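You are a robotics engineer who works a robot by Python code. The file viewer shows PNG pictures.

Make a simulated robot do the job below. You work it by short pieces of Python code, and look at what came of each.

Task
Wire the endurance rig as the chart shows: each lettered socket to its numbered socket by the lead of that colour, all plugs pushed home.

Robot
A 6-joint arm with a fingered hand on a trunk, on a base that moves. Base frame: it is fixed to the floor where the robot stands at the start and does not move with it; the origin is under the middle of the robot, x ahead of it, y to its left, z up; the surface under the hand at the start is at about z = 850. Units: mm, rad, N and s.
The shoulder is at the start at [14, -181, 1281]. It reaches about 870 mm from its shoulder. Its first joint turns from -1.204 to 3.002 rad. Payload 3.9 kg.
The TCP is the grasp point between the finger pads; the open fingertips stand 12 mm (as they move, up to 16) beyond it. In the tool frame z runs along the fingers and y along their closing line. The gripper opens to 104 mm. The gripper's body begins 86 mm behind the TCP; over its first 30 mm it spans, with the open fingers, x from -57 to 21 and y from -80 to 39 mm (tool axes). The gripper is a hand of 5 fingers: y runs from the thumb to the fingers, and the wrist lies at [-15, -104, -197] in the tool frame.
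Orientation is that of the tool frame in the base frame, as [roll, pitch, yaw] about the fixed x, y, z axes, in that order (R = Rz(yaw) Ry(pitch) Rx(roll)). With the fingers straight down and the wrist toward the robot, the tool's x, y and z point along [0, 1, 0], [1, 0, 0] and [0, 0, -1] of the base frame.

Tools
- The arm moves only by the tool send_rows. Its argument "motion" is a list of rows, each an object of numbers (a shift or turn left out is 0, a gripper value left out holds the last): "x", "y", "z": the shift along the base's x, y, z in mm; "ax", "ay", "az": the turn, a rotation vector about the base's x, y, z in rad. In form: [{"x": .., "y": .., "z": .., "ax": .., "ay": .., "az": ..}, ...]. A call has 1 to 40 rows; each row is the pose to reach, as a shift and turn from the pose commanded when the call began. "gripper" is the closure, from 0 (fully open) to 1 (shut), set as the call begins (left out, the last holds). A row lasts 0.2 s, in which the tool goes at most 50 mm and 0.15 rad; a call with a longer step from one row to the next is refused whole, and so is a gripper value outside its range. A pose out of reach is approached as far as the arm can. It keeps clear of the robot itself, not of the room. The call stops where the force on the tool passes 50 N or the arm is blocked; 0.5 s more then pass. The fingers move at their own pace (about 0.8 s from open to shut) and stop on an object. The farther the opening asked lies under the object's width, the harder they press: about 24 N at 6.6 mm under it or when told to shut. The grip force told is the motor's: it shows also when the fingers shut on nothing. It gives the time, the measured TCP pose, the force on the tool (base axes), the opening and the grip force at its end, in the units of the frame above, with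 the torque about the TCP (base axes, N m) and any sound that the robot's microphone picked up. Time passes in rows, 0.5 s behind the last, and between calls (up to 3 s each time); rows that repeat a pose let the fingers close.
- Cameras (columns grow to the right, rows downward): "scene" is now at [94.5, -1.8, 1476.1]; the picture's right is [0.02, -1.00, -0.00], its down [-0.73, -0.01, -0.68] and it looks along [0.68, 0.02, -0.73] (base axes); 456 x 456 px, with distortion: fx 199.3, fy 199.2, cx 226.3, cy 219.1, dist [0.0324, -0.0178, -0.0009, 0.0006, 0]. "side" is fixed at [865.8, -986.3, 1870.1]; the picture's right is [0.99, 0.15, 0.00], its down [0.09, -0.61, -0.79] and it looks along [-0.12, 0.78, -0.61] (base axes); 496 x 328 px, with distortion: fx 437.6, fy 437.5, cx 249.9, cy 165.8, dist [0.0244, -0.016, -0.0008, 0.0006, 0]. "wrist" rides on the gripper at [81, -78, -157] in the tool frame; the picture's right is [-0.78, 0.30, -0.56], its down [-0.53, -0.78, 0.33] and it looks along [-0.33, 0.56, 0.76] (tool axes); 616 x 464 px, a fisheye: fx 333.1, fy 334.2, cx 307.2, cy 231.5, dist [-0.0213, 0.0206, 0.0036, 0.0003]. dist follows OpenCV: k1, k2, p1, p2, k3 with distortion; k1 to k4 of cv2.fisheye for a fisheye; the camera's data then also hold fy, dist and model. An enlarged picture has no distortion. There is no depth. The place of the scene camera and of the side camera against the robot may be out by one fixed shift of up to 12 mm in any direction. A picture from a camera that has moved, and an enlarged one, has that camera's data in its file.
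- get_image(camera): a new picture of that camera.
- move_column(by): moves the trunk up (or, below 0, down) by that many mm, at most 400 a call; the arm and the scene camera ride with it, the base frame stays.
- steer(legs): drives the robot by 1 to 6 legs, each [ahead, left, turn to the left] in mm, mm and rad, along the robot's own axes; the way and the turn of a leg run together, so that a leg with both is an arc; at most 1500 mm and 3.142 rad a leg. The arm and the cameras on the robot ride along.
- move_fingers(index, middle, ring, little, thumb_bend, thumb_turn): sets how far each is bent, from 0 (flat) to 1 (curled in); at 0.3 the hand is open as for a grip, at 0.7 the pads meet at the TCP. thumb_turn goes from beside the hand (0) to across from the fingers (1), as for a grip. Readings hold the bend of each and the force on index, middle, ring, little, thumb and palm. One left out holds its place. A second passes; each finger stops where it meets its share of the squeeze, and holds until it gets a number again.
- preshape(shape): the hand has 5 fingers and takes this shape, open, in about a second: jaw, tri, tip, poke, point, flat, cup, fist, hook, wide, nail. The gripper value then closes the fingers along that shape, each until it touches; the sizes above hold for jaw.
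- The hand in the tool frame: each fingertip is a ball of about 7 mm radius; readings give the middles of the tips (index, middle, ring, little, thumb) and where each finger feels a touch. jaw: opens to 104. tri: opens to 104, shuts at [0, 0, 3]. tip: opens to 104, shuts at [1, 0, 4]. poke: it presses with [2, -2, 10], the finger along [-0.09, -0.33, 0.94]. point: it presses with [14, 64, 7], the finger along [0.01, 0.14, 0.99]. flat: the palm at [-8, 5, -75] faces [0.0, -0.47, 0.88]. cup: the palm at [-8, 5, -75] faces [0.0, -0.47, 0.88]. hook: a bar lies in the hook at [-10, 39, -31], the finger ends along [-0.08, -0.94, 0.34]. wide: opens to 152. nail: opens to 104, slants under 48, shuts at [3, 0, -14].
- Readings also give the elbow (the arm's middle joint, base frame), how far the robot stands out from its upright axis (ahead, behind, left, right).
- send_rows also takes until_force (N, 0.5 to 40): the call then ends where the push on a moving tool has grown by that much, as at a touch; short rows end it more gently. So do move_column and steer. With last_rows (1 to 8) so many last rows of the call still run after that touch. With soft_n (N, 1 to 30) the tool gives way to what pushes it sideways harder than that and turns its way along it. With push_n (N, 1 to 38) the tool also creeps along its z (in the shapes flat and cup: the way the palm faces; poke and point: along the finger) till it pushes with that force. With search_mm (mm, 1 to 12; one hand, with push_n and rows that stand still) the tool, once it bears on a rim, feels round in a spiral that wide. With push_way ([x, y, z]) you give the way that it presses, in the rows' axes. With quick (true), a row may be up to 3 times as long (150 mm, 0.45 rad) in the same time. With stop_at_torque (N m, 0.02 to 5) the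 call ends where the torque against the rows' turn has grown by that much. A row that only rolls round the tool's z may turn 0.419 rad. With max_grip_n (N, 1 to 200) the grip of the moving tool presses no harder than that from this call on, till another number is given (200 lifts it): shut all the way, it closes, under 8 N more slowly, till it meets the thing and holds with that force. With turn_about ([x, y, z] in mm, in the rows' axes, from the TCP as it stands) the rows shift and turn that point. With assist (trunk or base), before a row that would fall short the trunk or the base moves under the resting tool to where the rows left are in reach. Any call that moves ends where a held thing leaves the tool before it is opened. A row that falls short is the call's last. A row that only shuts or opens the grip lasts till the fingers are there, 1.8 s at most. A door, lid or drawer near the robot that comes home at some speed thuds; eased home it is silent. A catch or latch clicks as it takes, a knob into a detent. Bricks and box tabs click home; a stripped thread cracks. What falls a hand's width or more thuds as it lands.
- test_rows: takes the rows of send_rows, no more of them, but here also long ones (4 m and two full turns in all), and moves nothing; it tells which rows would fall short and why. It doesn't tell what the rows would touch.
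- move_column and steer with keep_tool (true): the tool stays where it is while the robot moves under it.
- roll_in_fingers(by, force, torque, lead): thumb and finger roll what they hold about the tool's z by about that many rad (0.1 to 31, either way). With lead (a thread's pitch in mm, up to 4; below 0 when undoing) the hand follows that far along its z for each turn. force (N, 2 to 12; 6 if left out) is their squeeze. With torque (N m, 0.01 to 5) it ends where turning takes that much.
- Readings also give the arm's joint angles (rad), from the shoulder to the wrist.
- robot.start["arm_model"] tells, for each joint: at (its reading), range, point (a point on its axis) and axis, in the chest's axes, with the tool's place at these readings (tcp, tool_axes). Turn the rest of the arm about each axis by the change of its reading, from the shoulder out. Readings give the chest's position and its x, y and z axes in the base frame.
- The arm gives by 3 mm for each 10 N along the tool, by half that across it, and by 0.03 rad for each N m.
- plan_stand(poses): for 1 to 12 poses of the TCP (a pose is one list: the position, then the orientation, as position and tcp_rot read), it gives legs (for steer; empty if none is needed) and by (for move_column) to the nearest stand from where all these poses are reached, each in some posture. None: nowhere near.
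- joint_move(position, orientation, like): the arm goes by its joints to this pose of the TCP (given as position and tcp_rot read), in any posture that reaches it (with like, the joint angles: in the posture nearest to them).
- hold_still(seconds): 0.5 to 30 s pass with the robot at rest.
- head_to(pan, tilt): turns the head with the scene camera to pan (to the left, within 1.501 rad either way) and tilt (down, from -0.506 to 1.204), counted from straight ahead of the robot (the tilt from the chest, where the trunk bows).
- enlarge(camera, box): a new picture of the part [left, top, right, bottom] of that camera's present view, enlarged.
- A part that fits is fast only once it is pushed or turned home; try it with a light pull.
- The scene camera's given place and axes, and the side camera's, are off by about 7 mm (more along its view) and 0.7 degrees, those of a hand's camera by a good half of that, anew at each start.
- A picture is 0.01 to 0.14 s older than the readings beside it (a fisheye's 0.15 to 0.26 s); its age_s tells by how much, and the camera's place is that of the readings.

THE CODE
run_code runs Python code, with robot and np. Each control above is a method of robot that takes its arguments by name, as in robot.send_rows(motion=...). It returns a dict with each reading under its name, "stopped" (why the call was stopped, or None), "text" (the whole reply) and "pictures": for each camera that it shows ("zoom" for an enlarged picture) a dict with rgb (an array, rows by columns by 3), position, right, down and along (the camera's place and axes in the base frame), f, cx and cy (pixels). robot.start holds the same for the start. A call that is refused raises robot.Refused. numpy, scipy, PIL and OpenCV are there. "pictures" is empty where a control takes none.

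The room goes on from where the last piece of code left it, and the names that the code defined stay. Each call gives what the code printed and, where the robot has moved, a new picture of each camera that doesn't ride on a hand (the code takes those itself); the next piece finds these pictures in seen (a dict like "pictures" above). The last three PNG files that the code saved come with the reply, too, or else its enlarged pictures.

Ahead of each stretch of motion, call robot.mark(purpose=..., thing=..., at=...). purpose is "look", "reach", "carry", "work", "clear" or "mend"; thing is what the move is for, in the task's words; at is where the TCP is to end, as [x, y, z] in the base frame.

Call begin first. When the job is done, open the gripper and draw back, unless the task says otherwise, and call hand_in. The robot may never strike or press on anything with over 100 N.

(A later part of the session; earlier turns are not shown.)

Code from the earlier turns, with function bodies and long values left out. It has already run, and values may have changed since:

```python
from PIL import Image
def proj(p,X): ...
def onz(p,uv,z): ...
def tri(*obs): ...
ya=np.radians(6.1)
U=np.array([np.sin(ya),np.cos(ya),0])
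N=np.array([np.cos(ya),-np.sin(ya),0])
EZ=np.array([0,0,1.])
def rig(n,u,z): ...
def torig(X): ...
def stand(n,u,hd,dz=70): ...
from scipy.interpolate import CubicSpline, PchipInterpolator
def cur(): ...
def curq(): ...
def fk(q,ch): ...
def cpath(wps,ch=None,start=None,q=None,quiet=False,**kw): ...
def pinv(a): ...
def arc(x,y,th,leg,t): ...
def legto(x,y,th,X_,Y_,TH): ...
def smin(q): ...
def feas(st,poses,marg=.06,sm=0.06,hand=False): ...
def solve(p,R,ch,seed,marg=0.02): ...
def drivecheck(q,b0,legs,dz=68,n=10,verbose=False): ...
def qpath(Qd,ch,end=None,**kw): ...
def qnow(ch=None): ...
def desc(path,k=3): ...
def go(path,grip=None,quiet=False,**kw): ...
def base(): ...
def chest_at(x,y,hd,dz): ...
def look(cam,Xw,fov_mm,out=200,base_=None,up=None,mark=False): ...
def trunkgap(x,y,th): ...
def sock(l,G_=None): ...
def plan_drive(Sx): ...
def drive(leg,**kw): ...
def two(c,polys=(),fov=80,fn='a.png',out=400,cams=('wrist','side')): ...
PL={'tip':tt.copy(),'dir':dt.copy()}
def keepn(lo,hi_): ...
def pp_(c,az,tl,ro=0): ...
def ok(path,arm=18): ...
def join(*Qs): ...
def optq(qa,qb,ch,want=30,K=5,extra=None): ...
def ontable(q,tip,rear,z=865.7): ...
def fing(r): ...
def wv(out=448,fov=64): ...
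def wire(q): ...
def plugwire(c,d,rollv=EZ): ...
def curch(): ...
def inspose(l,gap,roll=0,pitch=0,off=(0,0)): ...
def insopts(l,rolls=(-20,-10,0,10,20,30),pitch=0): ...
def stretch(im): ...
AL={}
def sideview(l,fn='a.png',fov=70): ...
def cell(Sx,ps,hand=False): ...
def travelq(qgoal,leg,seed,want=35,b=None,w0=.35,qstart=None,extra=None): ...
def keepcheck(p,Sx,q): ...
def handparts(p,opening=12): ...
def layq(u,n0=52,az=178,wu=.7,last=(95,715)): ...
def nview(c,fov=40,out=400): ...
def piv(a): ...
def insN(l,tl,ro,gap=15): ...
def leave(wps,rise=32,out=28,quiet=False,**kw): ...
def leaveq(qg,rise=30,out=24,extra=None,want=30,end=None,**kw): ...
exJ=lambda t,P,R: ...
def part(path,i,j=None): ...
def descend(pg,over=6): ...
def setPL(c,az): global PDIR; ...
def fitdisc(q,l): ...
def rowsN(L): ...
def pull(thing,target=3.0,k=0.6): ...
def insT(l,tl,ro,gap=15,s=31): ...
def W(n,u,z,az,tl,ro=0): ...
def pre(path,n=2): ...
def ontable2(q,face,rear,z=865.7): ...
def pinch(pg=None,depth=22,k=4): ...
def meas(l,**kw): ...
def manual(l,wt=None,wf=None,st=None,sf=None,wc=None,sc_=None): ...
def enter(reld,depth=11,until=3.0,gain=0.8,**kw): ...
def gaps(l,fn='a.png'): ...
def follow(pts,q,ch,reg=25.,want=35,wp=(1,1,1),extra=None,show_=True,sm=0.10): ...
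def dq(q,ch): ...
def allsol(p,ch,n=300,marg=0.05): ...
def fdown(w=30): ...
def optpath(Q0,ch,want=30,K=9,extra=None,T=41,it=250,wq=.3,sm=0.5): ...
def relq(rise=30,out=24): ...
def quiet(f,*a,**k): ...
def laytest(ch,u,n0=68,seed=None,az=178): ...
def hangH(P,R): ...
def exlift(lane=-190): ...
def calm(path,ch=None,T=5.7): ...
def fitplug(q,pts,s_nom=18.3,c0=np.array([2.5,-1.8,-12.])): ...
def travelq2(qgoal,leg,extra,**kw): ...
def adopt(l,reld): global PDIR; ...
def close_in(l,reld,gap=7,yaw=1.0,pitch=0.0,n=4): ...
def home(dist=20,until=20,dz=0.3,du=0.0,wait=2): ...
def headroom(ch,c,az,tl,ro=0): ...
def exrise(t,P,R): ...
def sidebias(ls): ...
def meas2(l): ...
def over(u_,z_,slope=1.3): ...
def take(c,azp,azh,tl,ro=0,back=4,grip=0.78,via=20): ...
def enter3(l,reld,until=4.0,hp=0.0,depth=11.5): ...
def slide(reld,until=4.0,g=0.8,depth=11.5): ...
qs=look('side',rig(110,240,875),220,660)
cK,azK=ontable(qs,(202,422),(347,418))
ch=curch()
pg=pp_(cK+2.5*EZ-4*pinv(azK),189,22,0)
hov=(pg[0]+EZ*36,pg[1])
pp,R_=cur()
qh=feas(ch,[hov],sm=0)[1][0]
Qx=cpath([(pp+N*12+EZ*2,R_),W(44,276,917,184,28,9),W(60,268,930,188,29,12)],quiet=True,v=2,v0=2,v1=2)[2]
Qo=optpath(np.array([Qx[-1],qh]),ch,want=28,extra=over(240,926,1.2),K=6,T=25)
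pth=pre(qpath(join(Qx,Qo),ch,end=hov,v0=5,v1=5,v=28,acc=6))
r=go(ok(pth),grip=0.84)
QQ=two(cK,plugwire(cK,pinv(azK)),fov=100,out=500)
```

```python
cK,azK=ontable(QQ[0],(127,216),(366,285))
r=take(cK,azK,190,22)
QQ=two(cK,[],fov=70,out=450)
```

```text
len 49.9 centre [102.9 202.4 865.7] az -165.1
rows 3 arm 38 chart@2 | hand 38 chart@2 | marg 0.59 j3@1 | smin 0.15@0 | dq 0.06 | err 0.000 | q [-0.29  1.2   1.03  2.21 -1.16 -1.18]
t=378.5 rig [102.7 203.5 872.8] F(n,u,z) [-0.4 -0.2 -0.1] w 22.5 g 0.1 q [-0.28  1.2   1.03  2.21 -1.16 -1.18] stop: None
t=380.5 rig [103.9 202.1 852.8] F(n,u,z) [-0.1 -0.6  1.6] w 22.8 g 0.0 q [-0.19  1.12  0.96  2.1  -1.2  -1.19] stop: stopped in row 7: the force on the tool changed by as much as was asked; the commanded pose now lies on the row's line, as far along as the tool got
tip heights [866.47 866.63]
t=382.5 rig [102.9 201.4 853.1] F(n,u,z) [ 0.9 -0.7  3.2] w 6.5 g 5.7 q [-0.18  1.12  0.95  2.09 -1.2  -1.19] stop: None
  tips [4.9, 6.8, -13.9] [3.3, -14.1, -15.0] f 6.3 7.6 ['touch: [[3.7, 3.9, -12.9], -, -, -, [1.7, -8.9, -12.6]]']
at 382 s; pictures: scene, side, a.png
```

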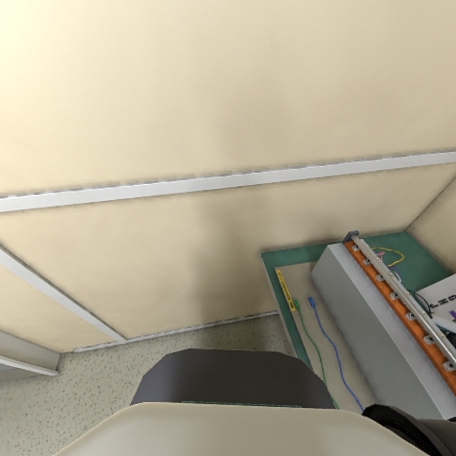

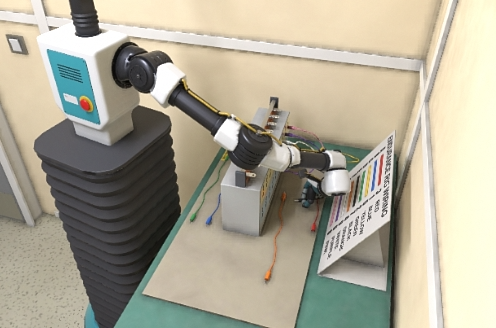

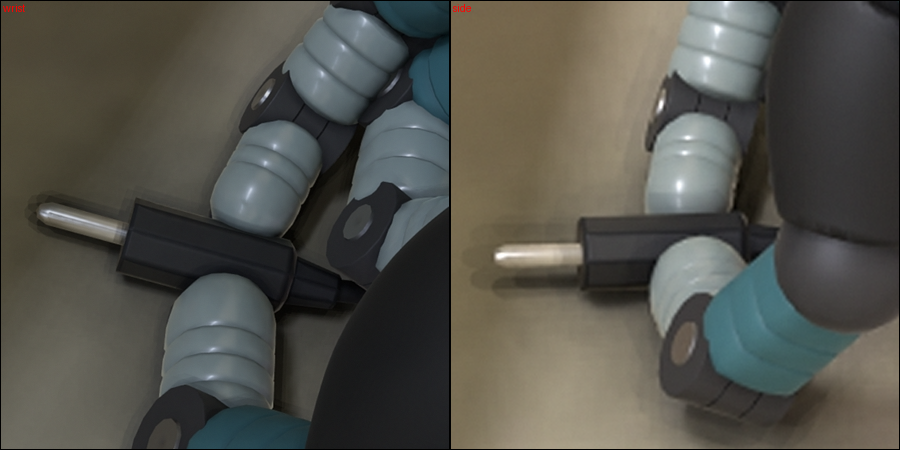

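```python
c_,a_=ontable(QQ[0],(37,211),(338,291)); setPL(c_,a_)
pp,R_=cur(); SE=(-506,-22,75); leg=plan_drive(SE); b=base()
mid=W(82,216,908,186,23,6); print([cell(chest_at(*arc(*b,leg,t),68),[mid]) for t in (0,.33,.66,1)])
robot.mark(purpose='carry',thing='black plug to socket E',at=inspose('E',13,12,0)[0].tolist())
pth=pre(cpath([(pp+EZ*14,R_),mid],v=18,v0=5,v1=5,acc=5),3); r=go(ok(pth),grip=1.0,max_grip_n=200); fing(r)
r=drive(leg,keep_tool=True); fing(r)
w=wv(500,80); Image.fromarray(wire(w)).save('a.png'); insopts('E',(5,10,15,20))
```

```text
len 47.8 centre [103.3 196.3 865.7] az -162.9
PL [29.9 -8.5 -1.6] [ 0.92 -0.12  0.37] pinch from face 17.0 c [  1.4  -4.7 -13. ]
leg [-110.212, -29.404, -0.036] gaps [19, 18, 17, 16, 16, 15, 15] ((20, 'table', 5, np.float64(0.0)), 15, 132)
[' 83/0.11', ' 79/0.17', ' 44/0.20', ' 18/0.22']
rows 7 arm 24 bar@0 | hand 19 table@0 | marg 0.40 j3@6 | smin 0.10@6 | dq 0.10 | err 0.000 | q [-0.59  1.46  1.28  2.46 -0.9  -1.02]
t=384.7 rig [ 81.2 216.4 906. ] F(n,u,z) [ 0.   0.5 -0.7] w 2.9 g 11.0 q [-0.59  1.45  1.28  2.47 -0.9  -1.02] stop: None
  tips [6.0, 6.5, -13.5] [2.5, -14.4, -14.0] f 13.3 12.8 ['touch: [[5.2, 3.3, -12.4], -, -, -, [5.1, -9.2, -10.8]]']
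t=387.8 rig [ 82.  216.6 905.9] F(n,u,z) [-0.8 -1.   0.4] w 2.9 g 10.6 q [ 0.18  0.95  1.18  1.56 -1.32 -0.63] stop: None
stand [-503.  -25.] 75.1 gap [ 11. 131.]
  tips [6.0, 6.5, -13.5] [3.7, -14.4, -15.0] f 12.3 11.9 ['touch: [[5.4, 1.4, -11.5], -, -, -, [4.9, -8.8, -11.7]]']
roll 5 arm [ 83. -99.] hand [ 41. -99.] smin [ 0.07 -0.  ] marg [0.79 0.29]
roll 10 arm [85. 64.] hand [42. 13.] smin [0.12 0.06] marg [0.81 0.69]
roll 15 arm [86. 66.] hand [42. 14.] smin [0.17 0.14] marg [0.83 0.71]
roll 20 arm [63. 65.] hand [43. 15.] smin [0.2  0.18] marg [0.63 0.7 ]
at 388 s; pictures: scene, side, a.png
```

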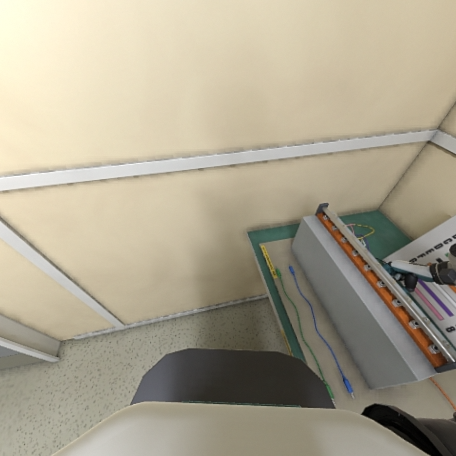

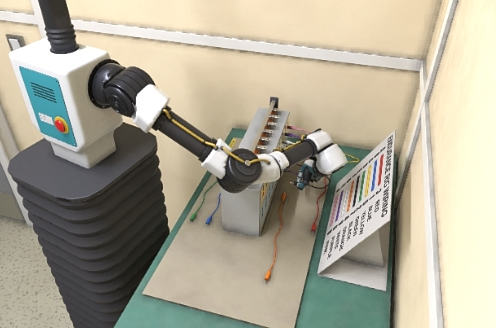

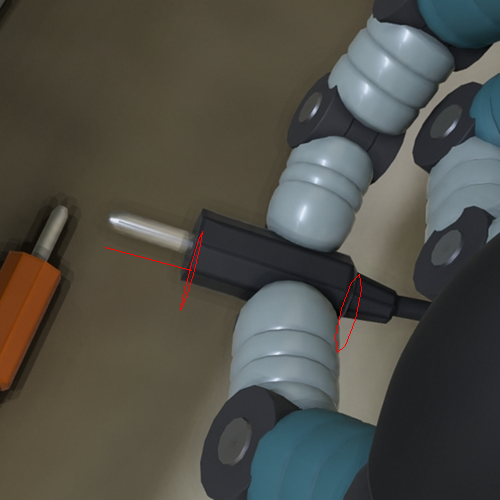

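```python
t_,d_=fitplug(w,{0:(108,216),14:(193,246),48:(393,304)},17,np.array([4,-3.5,-12.]))
PL['tip'],PL['dir']=t_,d_; PDIR=d_
pa=inspose('E',13,15,1.5); print(handparts(inspose('E',-14,15,1.5)))
qa=feas(curch(),[pa])[1][0]
pth=qpath(optq(qnow(),qa,curch(),extra=keepn(40,90)),curch(),end=pa,v=24,acc=6,v0=6,v1=3); desc(pth,2)
r=go(ok(pth)); fing(r); rel=meas('E')
```

```text
tilt 22.0 yaw -5.0 from face 15.8 off [ 2.4 -0.4] tip [31.5 -3.7 -1.3] res [-0.3  1.5 -0.6 -2.4  0.7  1.7 -2.6 -0.4  3.6 -0.6]
[([2.0, -36.0, -15.0], np.float64(5.6)), ([2.0, -36.0, -15.0], np.float64(6.1)), ([2.0, -36.0, -15.0], np.float64(7.6)), ([2.0, -30.0, -15.0], np.float64(8.0))]
rows 8 arm 19 bar@0 | hand 19 bar@0 | marg 0.70 j4@1 | smin 0.17@7 | dq 0.15 | err 0.000 | q [-0.03  1.2   1.64  1.57 -1.21 -0.01]
   0 [ 82. 217. 906.] pin az -174 el -4
   2 [ 78. 217. 928.] pin az -176 el -4
   4 [ 64. 222. 967.] pin az 179 el -4
   6 [ 47. 226. 988.] pin az 177 el -5
   7 [ 42. 226. 991.] pin az 176 el -5
t=389.5 rig [ 41.4 227.9 992.4] F(n,u,z) [-0.5 -0.1  0.3] w 2.8 g 10.5 q [-0.04  1.2   1.65  1.57 -1.2  -0.01] stop: None
  tips [3.9, 6.4, -13.9] [3.7, -14.4, -15.0] f 12.0 11.6 ['touch: [[4.1, 2.4, -12.0], -, -, -, [3.7, -9.5, -13.0]]']
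wrist disc [131.4 125.5] 24 tip [262.  117.6] base [401.9 134. ] 4.7
side disc [158.5 108.6] 1 tip [295.3 108.6] base [433.6 124.6] 2.7
tip rel socket (n,u,z) [13.4   0.95 -0.7 ] res [ 0.1  -0.   -0.11 -0.  ] model says [12.04  1.45  1.57] pin yaw 6.1 pitch 3.5
at 390 s; pictures: scene, side, a.png
```

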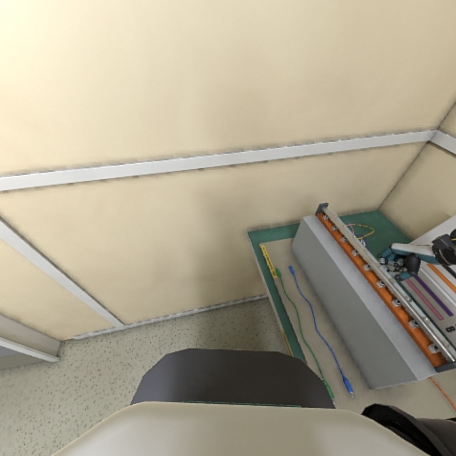

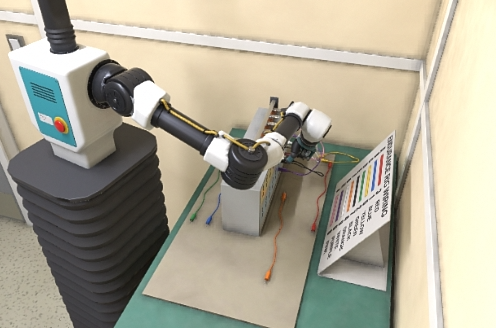

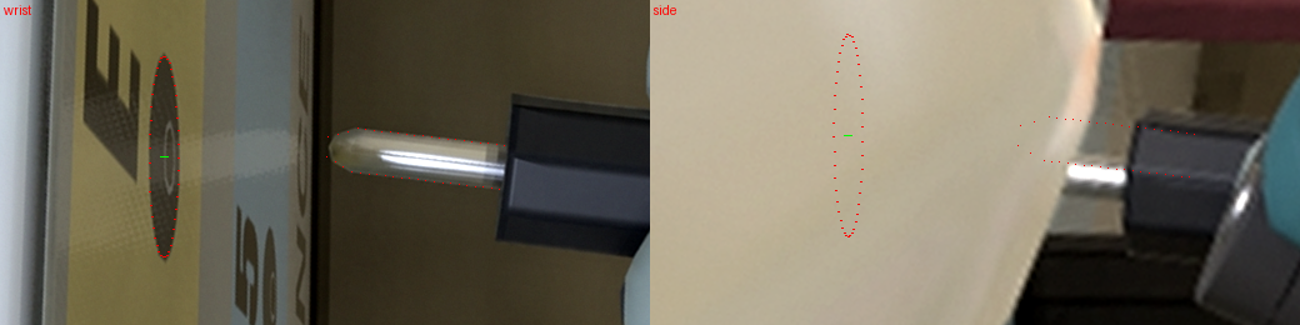

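```python
AL['side']['c']=proj(AL['side']['q'],sock('E'))+[-4.5,3.5]; rel=manual('E',st=(953,163),sf=(1128,178))
r=close_in('E',rel,4.5,1.0,0.5,n=5); SB=np.array([-4.5,3.5]); meas2('E')
```

```text
tip rel socket (n,u,z) [12.04  0.54  1.32] res [-0.5   0.02  0.51 -0.01] model says [12.04  1.45  1.57] pin yaw 6.5 pitch 1.1
PL [31.3 -4.5 -0.9] [0.94 0.02 0.35]
rows 6 arm 70 bar@5 | hand 32 rig@5 | marg 0.69 j4@5 | smin 0.17@0 | dq 0.04 | err 0.000 | q [ 0.05  1.13  1.63  1.53 -1.32 -0.11]
t=390.7 rig [ 34.5 230.2 991.7] F(n,u,z) [-0.  -0.7  0.4] w 2.8 g 10.6 q [ 0.04  1.13  1.63  1.52 -1.32 -0.1 ] stop: None
  tips [3.9, 6.4, -13.9] [3.7, -14.4, -15.0] f 11.8 11.5 ['touch: [[3.7, 3.3, -12.3], -, -, -, [4.3, -9.1, -13.5]]']
{'wrist': (array([221.16, 157.84]), array([285.66, 146.42]), array([460.9 , 146.68])), 'side': (array([214.45, 166.64]), array([325.69, 196.86]), array([497.49, 172.11]))}
at 391 s; pictures: scene, side, a.png
```

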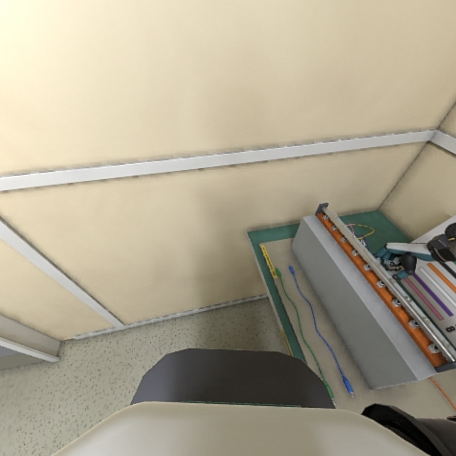

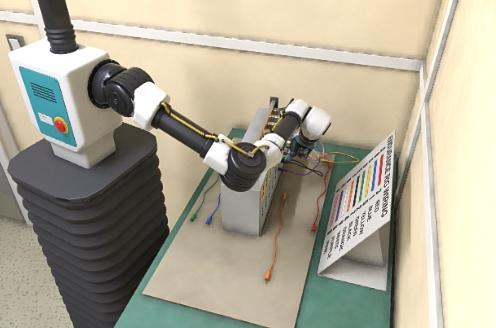

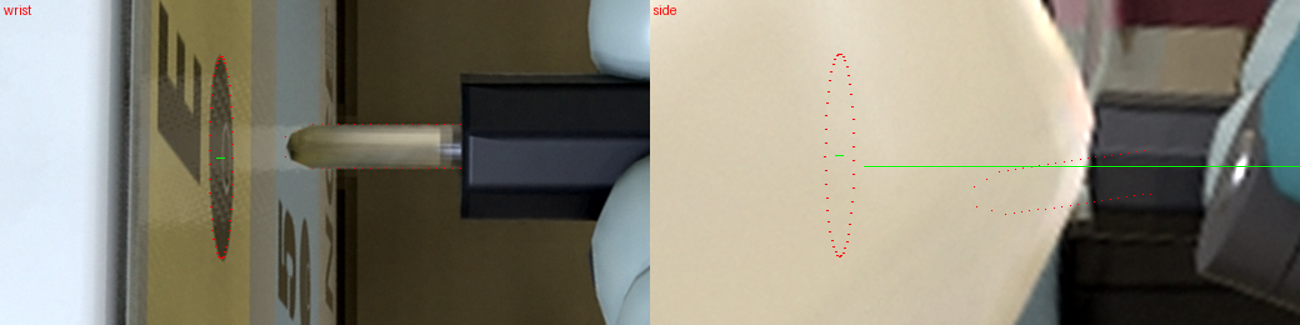

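```python
rel=manual('E',st=(920,159),sf=(1093,161))
robot.mark(purpose='work',thing='black plug into socket E',at=(cur()[0]-N*19).tolist())
din=slide(rel,until=5,g=1.0); sideview('E');
```

```text
tip rel socket (n,u,z) [4.8  0.9  0.09] res [-0.16  0.01  0.16 -0.  ] model says [ 5.03 -0.4   0.25] pin yaw -0.0 pitch 0.8
t=392.6 rig [ 21.5 228.5 990.5] F(n,u,z) [-2.7  0.4 -0.1] w 2.4 g 20.3 q [-0.01  1.16  1.69  1.54 -1.27 -0.06] stop: stopped in row 6: the force on the tool changed by as much as was asked; the commanded pose now lies on the row's line, as far along as the tool got
  tips [3.9, 6.4, -13.9] [4.4, -13.5, -15.1] f 19.9 18.8 ['touch: [[4.2, 1.9, -10.8], -, -, -, [4.4, -8.2, -12.4]]']
moved [-13.   -1.7  -1.2] pin in by 8.2 [([2.0, -36.0, -15.0], np.float64(5.9)), ([3.0, 12.0, -14.0], np.float64(6.3)), ([2.0, -36.0, -15.0], np.float64(6.4))]
at 393 s; pictures: scene, side, a.png
```

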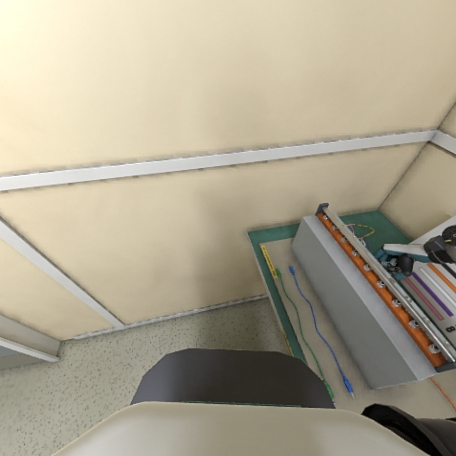

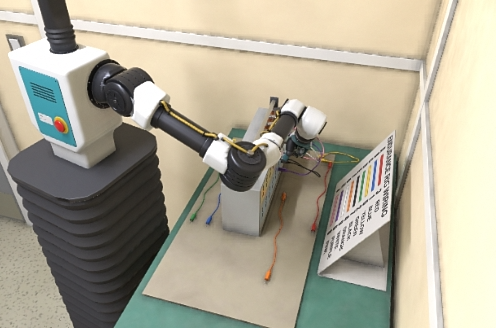

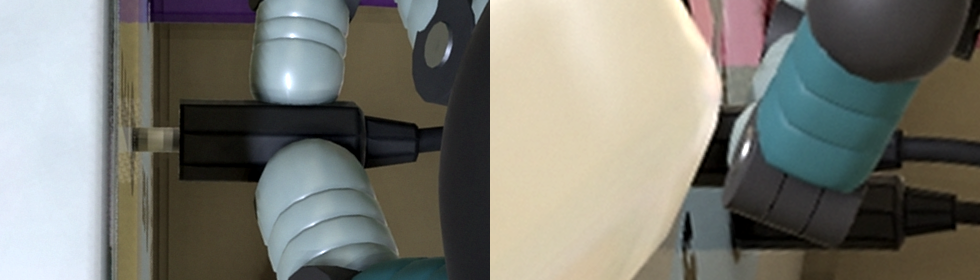

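```python
r=home(21,until=26,dz=0.6,du=-0.5,wait=0); gaps('E')
```

```text
rows 8 arm 60 rig@7 | hand -2 rig@7 | marg 0.74 j2@7 | smin 0.17@7 | dq 0.01 | err 0.000 | q [-0.07  1.19  1.77  1.55 -1.21  0.  ]
t=394.6 rig [ 11.1 227.9 991.8] F(n,u,z) [18.5 -0.6 -0.1] w 2.4 g 24.0 q [-0.06  1.2   1.76  1.54 -1.22 -0.  ] stop: None
  tips [3.9, 6.4, -13.9] [-1.0, -13.1, -15.6] f 26.1 25.2 ['touch: [[5.1, 3.0, -9.3], -, -, -, [2.8, -7.8, -11.4]]', 'heard: snap']
at 395 s; pictures: scene, side, a.png
```

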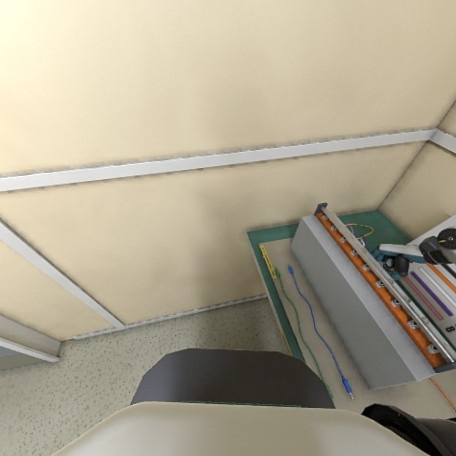

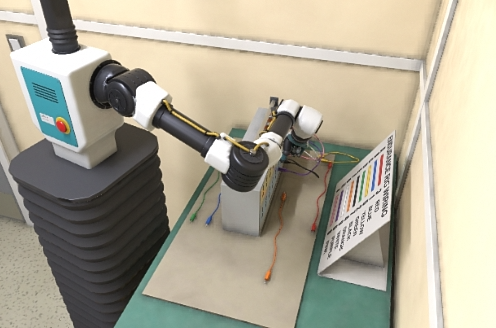

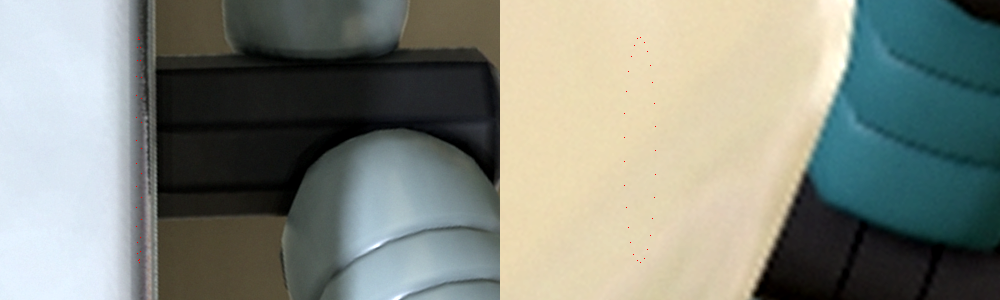

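```python
r=pull('black plug in E',3,0.66); gaps('E','b.png')
qs=look('side',rig(150,440,885),300,900); Image.fromarray(stretch(qs['rgb'])).save('a.png')
```

```text
t=395.7 rig [ 13.3 229.2 991. ] F(n,u,z) [-3.8  0.9 -0.6] w 2.2 g 23.5 q [-0.04  1.18  1.72  1.55 -1.24 -0.05] stop: None
  tips [3.9, 6.4, -13.9] [1.7, -13.0, -15.2] f 24.4 21.5 ['touch: [[5.0, 2.5, -10.0], -, -, -, [3.2, -8.0, -12.5]]']
at 396 s; pictures: scene, side, b.png, a.png
```

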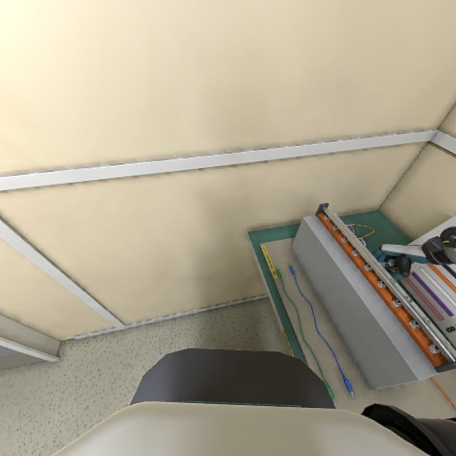

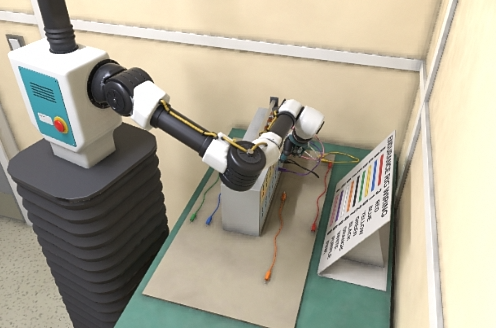

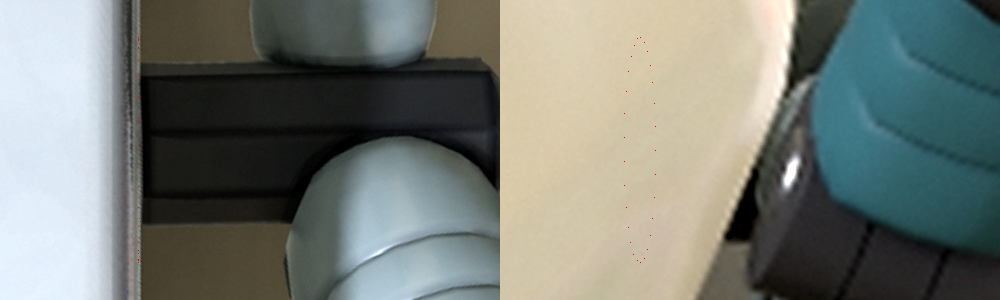

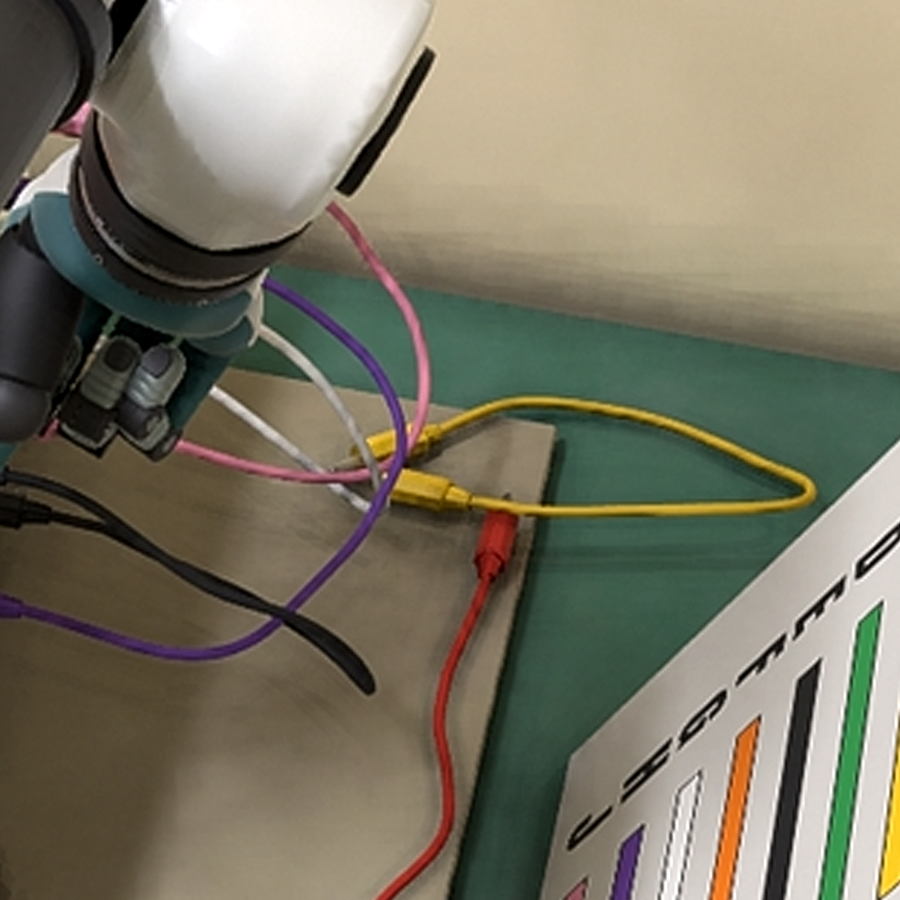

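```python
q2=look('side',rig(145,450,865.7),110,770); Image.fromarray(stretch(q2['rgb'])).save('a.png')
cY=rig(137,441,865.7)
for hd in (75,82,90):
    for ub in (150,200,240,280):
        c=stand(-508,ub,hd,68); print((ub,hd),[cell(c,[pp_(cY+2.5*EZ+N*dn+EZ*dz,174,tl,0)]) for tl in (22,27) for dn,dz in ((4,0),(20,0),(50,35))],np.round(trunkgap(*rig(-508,ub,0)[:2],np.radians(hd)-ya)))
```

```text
(150, 75) ['     .  ', '     .  ', '     .  ', '     .  ', '     .  ', '     .  '] [ 20. 170.]
(200, 75) ['  7/0.02', '     .  ', '     .  ', '     .  ', '     .  ', '     .  '] [ 21. 119.]
(240, 75) [' -8/0.11', '     .  ', '     .  ', '     .  ', '     .  ', '     .  '] [22. 79.]
(280, 75) [' -1/0.14', '  3/0.06', '     .  ', '  4/0.04', '     .  ', '     .  '] [23. 39.]
(150, 82) ['     .  ', '     .  ', '     .  ', '     .  ', '     .  ', '     .  '] [ 20. 170.]
(200, 82) ['  0/0.11', '     .  ', '     .  ', '     .  ', '     .  ', '     .  '] [ 21. 119.]
(240, 82) [' 13/0.13', '  9/0.06', '     .  ', '  8/0.04', '     .  ', '     .  '] [22. 79.]
(280, 82) [' 29/0.14', ' 16/0.10', '     .  ', ' 14/0.08', '     .  ', '     .  '] [23. 39.]
(150, 90) [' 11/0.07', '     .  ', '     .  ', '     .  ', '     .  ', '     .  '] [ 20. 170.]
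(200, 90) [' 29/0.12', ' 16/0.04', '     .  ', '     .  ', '     .  ', '     .  '] [ 21. 119.]
(240, 90) [' 30/0.13', ' 16/0.08', '     .  ', ' 14/0.07', '     .  ', '     .  '] [22. 79.]
(280, 90) [' 31/0.13', ' 17/0.10', '     .  ', ' 15/0.09', '     .  ', '     .  '] [23. 39.]
at 396 s; pictures: a.png
```

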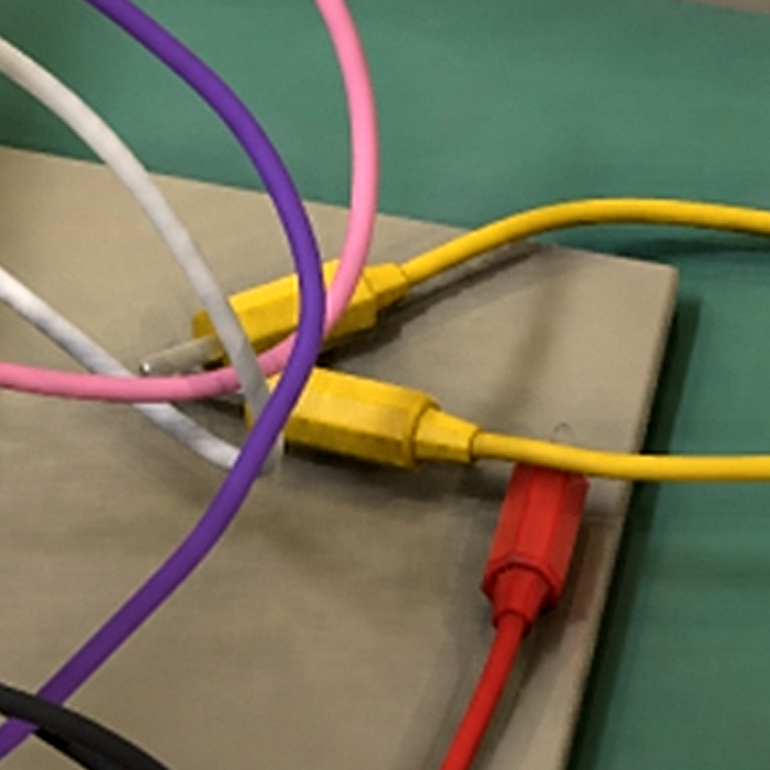

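```python
a_=onz(q2,(474,445),865.7); b_=onz(q2,(262,397),865.7); dA=(b_-a_)/np.linalg.norm(b_-a_); cA=a_+dA*21; azA=np.degrees(np.arctan2(dA@U,dA@N)); print(torig(cA),azA,np.linalg.norm(b_-a_))
cB,azB=ontable(q2,(140,372),(404,280)); cR,azR=ontable(q2,(563,424),(516,622))
for uv in [(450,258),(500,233),(560,214),(620,210)]: print(torig(onz(q2,uv,863)).round(0))
import matplotlib; matplotlib.use('Agg')
```

```text
[138.29 441.34 865.7 ] 173.9957832315156 31.148121894130878
len 47.1 centre [129.9 462.3 865.7] az -136.4
len 47.9 centre [170.3 420.6 865.7] az 88.5
[150. 487. 863.]
[157. 495. 863.]
[165. 503. 863.]
[173. 506. 863.]
Traceback (most recent call last):
  File "code256", line 4, in <module>
    import matplotlib; matplotlib.use('Agg')
    ^^^^^^^^^^^^^^^^^
ModuleNotFoundError: No module named 'matplotlib'
at 396 s; pictures: none, as the robot has not moved
```

```python
SY=(-511,268,85); leg=plan_drive(SY); ch=curch(); ch2=chest_at(*arc(*base(),leg,1),68)
for az in (160,169):
    print(az,[cell(ch2,[pp_(cA+2.5*EZ-6*pinv(azA)+N*dn+EZ*dz,az,tl,0)]) for tl in (22,26) for dn,dz in ((0,0),(8,25),(25,60),(35,110))])
hov=pp_(cA+2.5*EZ+N*30+EZ*100,160,24,0); qh=feas(ch2,[hov],sm=0)[1][0]; dq(qh,ch2)
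qT=travelq(qh,leg,curq(),want=35,w0=0.5,extra=lambda P,R:np.c_[np.maximum(1045-P[:,2],0)]); dq(qT,ch); dq(qT,ch2)
```

```text
leg [287.235, 58.639, 0.173] gaps [11, 10, 11, 12, 15, 20, 26] ((-68, 'wall', 5, np.float64(1.0)), 10, 51)
160 [' 47/0.15', '     .  ', '     .  ', '     .  ', ' 38/0.15', ' 43/0.14', '     .  ', '     .  ']
169 [' 35/0.14', ' 41/0.13', ' 44/0.11', '     .  ', ' 23/0.12', ' 29/0.12', ' 32/0.11', '     .  ']
[213. 364. 942.] az  173 el  -9 z [-0.2 -0.2 -0.9] [-0.9   1.6   0.81  2.8  -0.95 -1.13] (26, 'chart', 5) [0.04]
travel q [-0.35  1.47  1.04  2.76 -1.42 -0.85] from [  80.  114. 1045.] to [  40.  505. 1045.] ((38, 'wall', 5, np.float64(1.0)), 10, 51) [0.1]
[  77.  121. 1043.] az -180 el  29 z [-0.8  0.  -0.7] [-0.35  1.47  1.04  2.76 -1.42 -0.85] (65, 'chart', 4) [0.1]
[  40.  505. 1045.] az -170 el  29 z [-0.8 -0.1 -0.7] [-0.35  1.47  1.04  2.76 -1.42 -0.85] (38, 'wall', 5) [0.1]
at 396 s; pictures: none, as the robot has not moved
```

```python
for Sx in [(-508,ub,hd) for hd in (80,84,88) for ub in (190,215,240,265)]:
    c=stand(*Sx,68); print(Sx,[cell(c,[pp_(cA+2.5*EZ-6*pinv(azA)+N*dn+EZ*dz,az,tl,0)]) for az,tl,dn,dz in ((169,23,0,0),(160,23,0,0),(160,23,6,25),(163,25,20,60),(168,30,25,110),(175,36,15,170))])
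```

```text
(-508, 190, 80) [' -5/0.11', ' -5/0.17', ' 11/0.18', ' 26/0.15', ' 43/0.12', ' 50/0.09']
(-508, 215, 80) ['  0/0.13', '  7/0.18', ' 28/0.18', ' 42/0.15', ' 43/0.12', ' 51/0.10']
(-508, 240, 80) ['  7/0.14', ' 22/0.18', ' 48/0.18', ' 48/0.15', ' 44/0.12', ' 51/0.10']
(-508, 265, 80) [' 19/0.15', ' 38/0.18', ' 52/0.16', ' 49/0.14', ' 45/0.11', ' 52/0.09']
(-508, 190, 84) ['  5/0.12', ' 17/0.17', ' 41/0.17', ' 47/0.14', ' 43/0.11', ' 51/0.09']
(-508, 215, 84) [' 15/0.14', ' 34/0.18', ' 52/0.16', ' 48/0.14', ' 44/0.11', ' 51/0.09']
(-508, 240, 84) [' 28/0.14', ' 45/0.17', ' 52/0.15', ' 49/0.12', ' 45/0.10', ' 52/0.08']
(-508, 265, 84) [' 32/0.15', ' 45/0.16', ' 52/0.13', ' 50/0.11', ' 46/0.09', '     .  ']
(-508, 190, 88) [' 22/0.13', ' 44/0.17', ' 52/0.15', ' 49/0.12', ' 44/0.10', ' 52/0.08']
(-508, 215, 88) [' 32/0.14', ' 45/0.16', ' 52/0.13', ' 50/0.11', ' 46/0.09', ' 53/0.06']
(-508, 240, 88) [' 32/0.14', ' 45/0.15', '     .  ', '     .  ', '     .  ', '     .  ']
(-508, 265, 88) [' 33/0.14', '     .  ', '     .  ', '     .  ', '     .  ', '     .  ']
at 396 s; pictures: none, as the robot has not moved
```

```python
SY=(-511,245,83.5); b=base(); m_=rig(-513,70,0); leg1=legto(*b,m_[0],m_[1],np.radians(77)-ya); b1=arc(*b,leg1,1); t_=rig(*SY[:2],0); leg2=legto(*b1,t_[0],t_[1],np.radians(SY[2])-ya)
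leg=plan_drive(SY); print([round(trunkgap(*arc(*b,leg1,t))[0]) for t in (0,.3,.6,1)],[round(trunkgap(*arc(*b1,leg2,t))[0]) for t in (0,.3,.6,1)])
ch2=chest_at(*arc(*b,leg,1),68); top=pp_(cA+N*15+EZ*175,175,36,0); qtop=feas(ch2,[top],sm=0)[1][0]; dq(qtop,ch2)
qT=travelq(qtop,leg,curq(),want=35,w0=0.3,extra=lambda P,R:np.c_[np.maximum(1045-P[:,2],0)]); dq(qT,ch); dq(qT,ch2); print(drivecheck(qT,b,[leg1,leg2]))
Qr=relq(30,22); Qo=optpath(np.array([Qr[-1],qT]),ch,want=30,extra=over(150,1020,0.3),K=6,T=25)
for q in Qo[::20]: dq(q,ch)
```

```text
leg [263.723, 58.095, 0.147] gaps [11, 11, 12, 13, 16, 20, 25] ((-31, 'wall', 5, np.float64(1.0)), 11, 74)
[11, 15, 18, 24] [24, 22, 22, 25]
[ 147.  442. 1028.] az  174 el  15 z [-0.6  0.1 -0.8] [-0.34  1.49  0.82  2.66 -1.31 -0.88] (59, 'chart', 4) [0.07]
travel q [-0.21  1.43  0.95  2.63 -1.33 -0.8 ] from [ 134.  131. 1045.] to [  97.  492. 1045.] ((51, 'chart', 4, np.float64(0.0)), 11, 74) [0.1]
[ 131.  137. 1043.] az  171 el  22 z [-0.7  0.2 -0.7] [-0.21  1.43  0.95  2.63 -1.33 -0.8 ] (54, 'chart', 4) [0.1]
[  97.  492. 1045.] az  180 el  22 z [-0.7  0.1 -0.7] [-0.21  1.43  0.95  2.63 -1.33 -0.8 ] (64, 'wall', 5) [0.1]
((51, 'chart', 4, np.float64(0.0)), 11, 74)
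cost 1.2 44
[  35.  237. 1020.] az  180 el   1 z [-0.4 -0.2 -0.9] [ 0.09  1.16  1.64  1.56 -1.36 -0.07] (38, 'rig', 5) [0.18]
[  58.  225. 1023.] az  179 el   4 z [-0.4 -0.2 -0.9] [ 0.08  1.22  1.53  1.69 -1.33 -0.17] (64, 'rig', 5) [0.17]
[  71.  213. 1025.] az  178 el   7 z [-0.5 -0.2 -0.9] [ 0.05  1.26  1.44  1.83 -1.31 -0.26] (80, 'rig', 5) [0.16]
[  82.  201. 1027.] az  177 el  10 z [-0.5 -0.1 -0.8] [ 0.02  1.3   1.36  1.96 -1.29 -0.35] (94, 'rig', 5) [0.15]
[  93.  188. 1030.] az  176 el  13 z [-0.6 -0.1 -0.8] [-0.01  1.34  1.27  2.1  -1.29 -0.45] (103, 'chart', 4) [0.13]
[ 102.  176. 1033.] az  175 el  16 z [-0.6 -0.  -0.8] [-0.06  1.37  1.19  2.23 -1.29 -0.54] (87, 'chart', 4) [0.12]
[ 113.  163. 1036.] az  174 el  18 z [-0.6  0.  -0.8] [-0.1   1.39  1.11  2.37 -1.29 -0.63] (74, 'chart', 4) [0.12]
[ 122.  150. 1040.] az  173 el  20 z [-0.6  0.1 -0.8] [-0.16  1.42  1.02  2.51 -1.31 -0.72] (62, 'chart', 4) [0.11]
at 396 s; pictures: none, as the robot has not moved
```

```python
ch1=chest_at(*b1,68); qT=travelq(qtop,leg2,qT,want=35,b=b1,w0=0.0,extra=lambda P,R:np.c_[np.maximum(1045-P[:,2],0),np.maximum(P[:,1]-470,0)*.5]); dq(qT,ch1); dq(qT,ch2)
pT=tuple(x[0] for x in fk(qT,ch1)); q0=solve(*pT,ch,Qr[-1]); dq(q0,ch)
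pth=pre(qpath(join(Qr,optq(Qr[-1],q0,ch)),ch,end=pT,v0=5,v1=6,v=32)); desc(pth,2); ok(pth)
robot.mark(purpose='clear',thing='black plug in socket E',at=pth[0][-1].tolist())
r=go(pth,grip=0.83); fing(r); gaps('E','b.png')
robot.mark(purpose='reach',thing='yellow lead',at=pp_(cA,169,23)[0].tolist())
r=drive(leg1,keep_tool=True)
leg=plan_drive(SY)
```

```text
travel q [-0.26  1.43  0.88  2.73 -1.41 -0.86] from [ 112.  226. 1045.] to [  92.  471. 1045.] ((55, 'chart', 4, np.float64(0.0)), 22, 74) [0.1]
[ 112.  226. 1045.] az  175 el  26 z [-0.7  0.2 -0.7] [-0.26  1.43  0.88  2.73 -1.41 -0.86] (55, 'chart', 4) [0.1]
[  92.  471. 1045.] az -179 el  26 z [-0.7  0.1 -0.7] [-0.26  1.43  0.88  2.73 -1.41 -0.86] (68, 'chart', 4) [0.1]
[ 112.  226. 1045.] az  175 el  26 z [-0.7  0.2 -0.7] [ 0.33  1.13  0.9   2.1  -1.48 -0.55] (52, 'chart', 4) [0.15]
rows 9 arm 52 chart@8 | hand 11 rig@0 | marg 0.53 j4@8 | smin 0.15@8 | dq 0.15 | err 0.000 | q [ 0.33  1.13  0.9   2.1  -1.48 -0.55]
   0 [ 13. 229. 991.] pin az -177 el -5
   2 [ 13. 229. 991.] pin az -177 el -5
   4 [  32.  237. 1017.] pin az -177 el -5
   6 [  72.  235. 1029.] pin az 179 el 5
   8 [  99.  230. 1039.] pin az 177 el 15
   10 [ 112.  226. 1045.] pin az 176 el 20
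t=400.0 rig [ 115.8  224.4 1044.4] F(n,u,z) [-0.2  1.  -0.2] w 17.7 g 0.0 q [ 0.34  1.13  0.9   2.09 -1.48 -0.55] stop: None
  tips [2.7, 16.1, -13.2] [2.6, -16.6, -15.7] f 0.0 0.0 []
t=402.7 rig [ 117.4  225.9 1044.8] F(n,u,z) [-0.2  0.5  0.3] w 17.7 g 0.0 q [-0.24  1.42  0.84  2.71 -1.45 -0.86] stop: None
stand [-514.   72.] 77.2 gap [ 24. 221.]
leg [171.062, 26.379, 0.11] gaps [24, 23, 23, 22, 23, 24, 25] ((52, 'chart', 4, np.float64(0.0)), 22, 74)
at 403 s; pictures: scene, side, b.png
```

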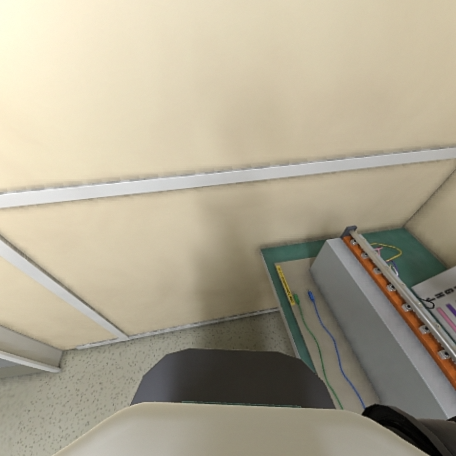

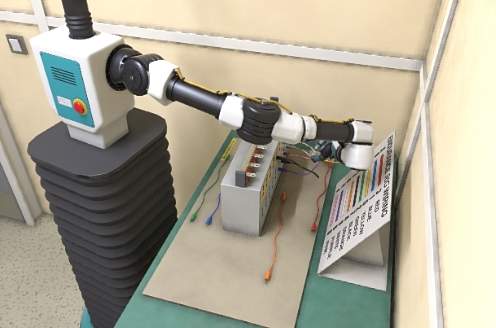

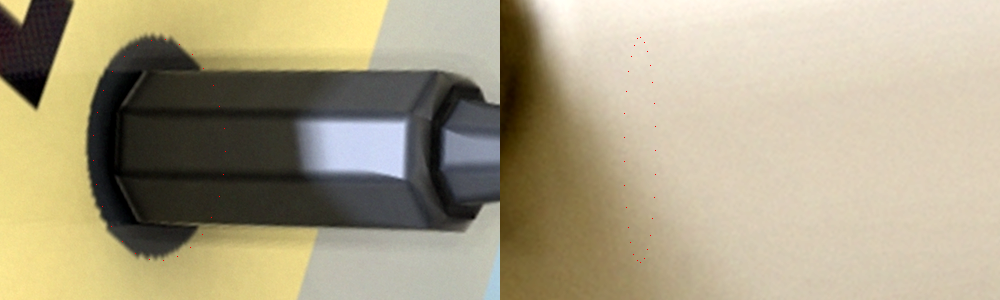

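```python
r=drive(leg)
QQ=two(rig(140,440,880),[],fov=200,out=600)
```

```text
t=405.0 rig [  98.7  465.9 1044.1] F(n,u,z) [0.2 0.3 0.3] w 17.7 g 0.0 q [-0.24  1.42  0.84  2.71 -1.45 -0.86] stop: None
stand [-514.  245.] 83.0 gap [28. 74.]
at 405 s; pictures: scene, side, a.png
```

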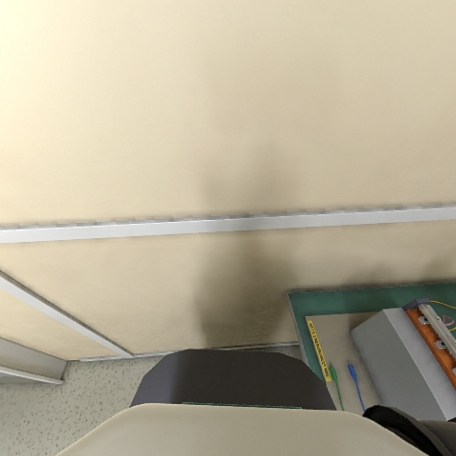

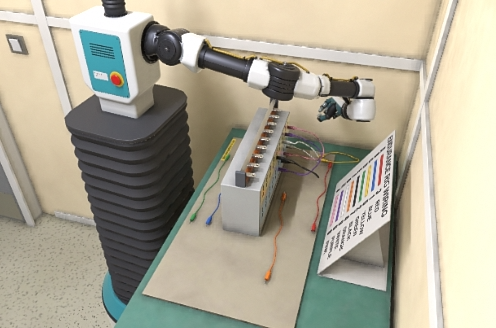

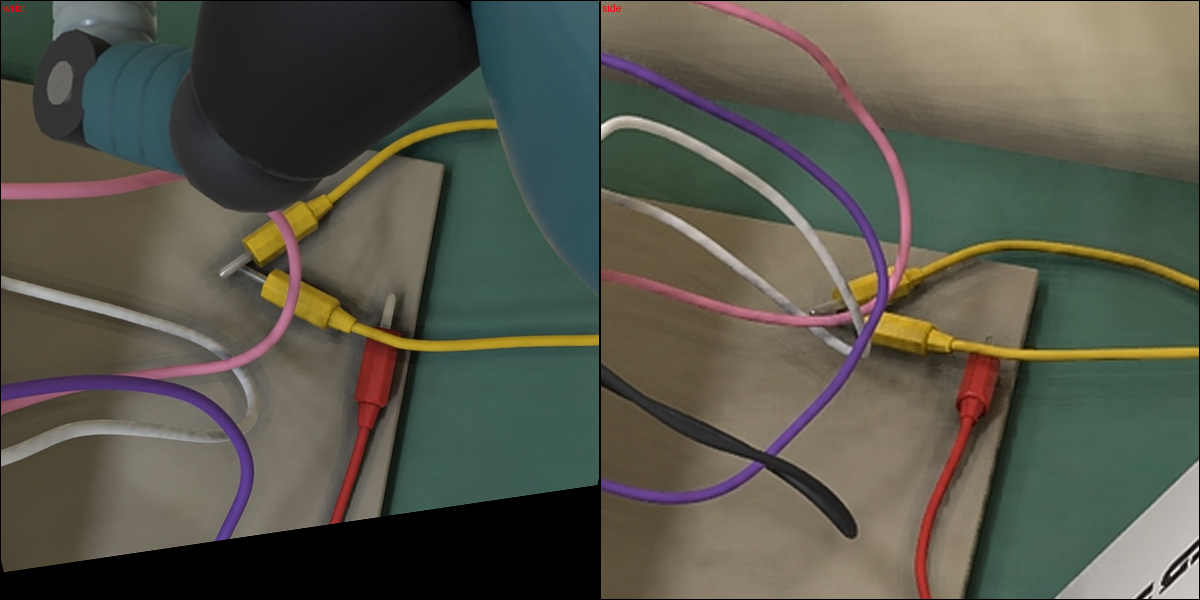

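```python
cA2,azA2=ontable(QQ[0],(238,268),(354,327)); cB2,_=ontable(QQ[0],(220,275),(329,200)); ontable(QQ[0],(391,294),(365,427))
def curve3(qa,A,qb,B):
    B=np.array(B,float); s=np.r_[0,np.cumsum(np.linalg.norm(np.diff(B,axis=0),axis=1))]; Bd=PchipInterpolator(s,B)(np.linspace(0,s[-1],150))
    for a in A:
        o=[tri((qa,a),(qb,b)) for b in Bd]; e=np.array([max(x[1]) for x in o]); k=[i for i in range(len(e)) if e[i]<1.5 and e[i]==e[max(0,i-8):i+9].min()]
        print(a,[torig(o[i][0]).round(0).tolist() for i in k])
print('pink'); curve3(QQ[0],[(150,374),(230,363),(275,335),(295,280),(280,220)],QQ[1],[(0,275),(100,302),(200,321),(260,313),(295,275),(307,220),(290,155),(245,85),(205,42),(100,3)])
print('white'); curve3(QQ[0],[(180,330),(235,365),(253,405),(225,437),(150,431)],QQ[1],[(0,197),(80,228),(150,275),(210,320),(255,352),(268,345),(255,310),(215,235),(160,180),(60,130)])
print('purple'); curve3(QQ[0],[(150,385),(215,410),(247,470),(228,535)],QQ[1],[(0,58),(100,100),(200,160),(260,215),(282,275),(260,345),(200,425),(130,482),(60,497)])
```

```text
len 45.7 centre [141.6 442.6 865.7] az 162.5
len 47.3 centre [128.9 466.4 865.7] az -134.3
len 47.2 centre [169.3 423.8 865.7] az 88.2
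pink
(150, 374) [[98.0, 406.0, 889.0], [117.0, 394.0, 991.0]]
(230, 363) [[122.0, 414.0, 888.0], [131.0, 403.0, 966.0]]
(275, 335) [[135.0, 425.0, 891.0], [138.0, 417.0, 937.0], [138.0, 416.0, 939.0]]
(295, 280) [[138.0, 444.0, 890.0], [139.0, 439.0, 911.0], [139.0, 438.0, 913.0]]
(280, 220) [[125.0, 477.0, 845.0], [132.0, 453.0, 922.0]]
white
(180, 330) [[103.0, 422.0, 885.0], [109.0, 416.0, 920.0]]
(235, 365) [[122.0, 415.0, 876.0], [125.0, 412.0, 898.0]]
(253, 405) [[132.0, 402.0, 892.0]]
(225, 437) [[125.0, 390.0, 894.0], [127.0, 389.0, 912.0], [127.0, 389.0, 913.0]]
(150, 431) [[105.0, 387.0, 911.0], [111.0, 385.0, 942.0], [111.0, 385.0, 943.0]]
purple
(150, 385) [[111.0, 396.0, 956.0], [84.0, 411.0, 810.0]]
(215, 410) [[126.0, 393.0, 944.0], [116.0, 401.0, 854.0]]
(247, 470) [[136.0, 380.0, 927.0], [136.0, 380.0, 925.0], [136.0, 381.0, 923.0], [136.0, 381.0, 921.0]]
(228, 535) [[136.0, 363.0, 948.0], [134.0, 362.0, 921.0], [134.0, 362.0, 919.0]]
at 405 s; pictures: none, as the robot has not moved
```

```python
cA,azA=ontable2(QQ[0],(269,285),(354,327)); ch=curch()
pg=pp_(cA+2.5*EZ-6*pinv(azA),161,23,0); hov=(pg[0]-16*pinv(161)+EZ*24,pg[1]); print(cell(ch,[pg]),cell(ch,[hov])); qh=feas(ch,[hov],sm=0)[1][0]
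def outside(t,P,R): return (np.minimum(np.maximum(np.minimum(163,P[:,-1:,0])-P[...,0],0),np.maximum(1015-P[...,2],0))**2).sum(1)/30
Qo=optpath(np.array([qnow(),feas(ch,[W(160,445,1010,170,34)],sm=0)[1][0],qh]),ch,want=30,extra=outside,K=7,T=31)
pth=qpath(Qo,ch,end=hov,v0=6,v1=5,v=28,acc=6); desc(pth,1); print(smin(pth[2]).round(2))
```

```text
len 33.1 centre [140.1 442.8 865.7] az 163.2
 43/0.17  40/0.15
cost 1.0 68
rows 12 arm 40 chart@11 | hand 40 chart@11 | marg 0.17 j3@1 | smin 0.09@4 | dq 0.09 | err 0.000 | q [-0.38  1.25  0.95  2.41 -0.8  -0.86]
   0 [  99.  466. 1044.] pin az -178 el 20
   1 [ 106.  465. 1040.] pin az -180 el 18
   2 [ 118.  464. 1034.] pin az 178 el 16
   3 [ 135.  462. 1026.] pin az 175 el 13
   4 [ 155.  459. 1014.] pin az 171 el 9
   5 [161. 455. 989.] pin az 169 el 6
   6 [160. 452. 963.] pin az 167 el 4
   7 [161. 448. 938.] pin az 165 el 2
   8 [160. 444. 915.] pin az 164 el -0
   9 [160. 441. 897.] pin az 163 el -2
   10 [159. 438. 885.] pin az 162 el -3
   11 [158. 437. 878.] pin az 161 el -4
[0.1  0.1  0.09 0.09 0.09 0.09 0.1  0.11 0.13 0.13 0.14 0.15]
at 405 s; pictures: none, as the robot has not moved
```

```python
r=go(ok(pth),grip=0.82); fing(r)
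QQ=two(cA,plugwire(cA,pinv(azA)),fov=110,out=550)
```

```text
t=408.1 rig [156.3 436.5 877.1] F(n,u,z) [ 0.3 -0.3  0.2] w 18.9 g 0.1 q [-0.37  1.25  0.95  2.42 -0.8  -0.87] stop: None
  tips [3.2, 16.0, -14.7] [2.6, -16.6, -15.7] f 0.0 0.0 []
at 408 s; pictures: scene, side, a.png
```

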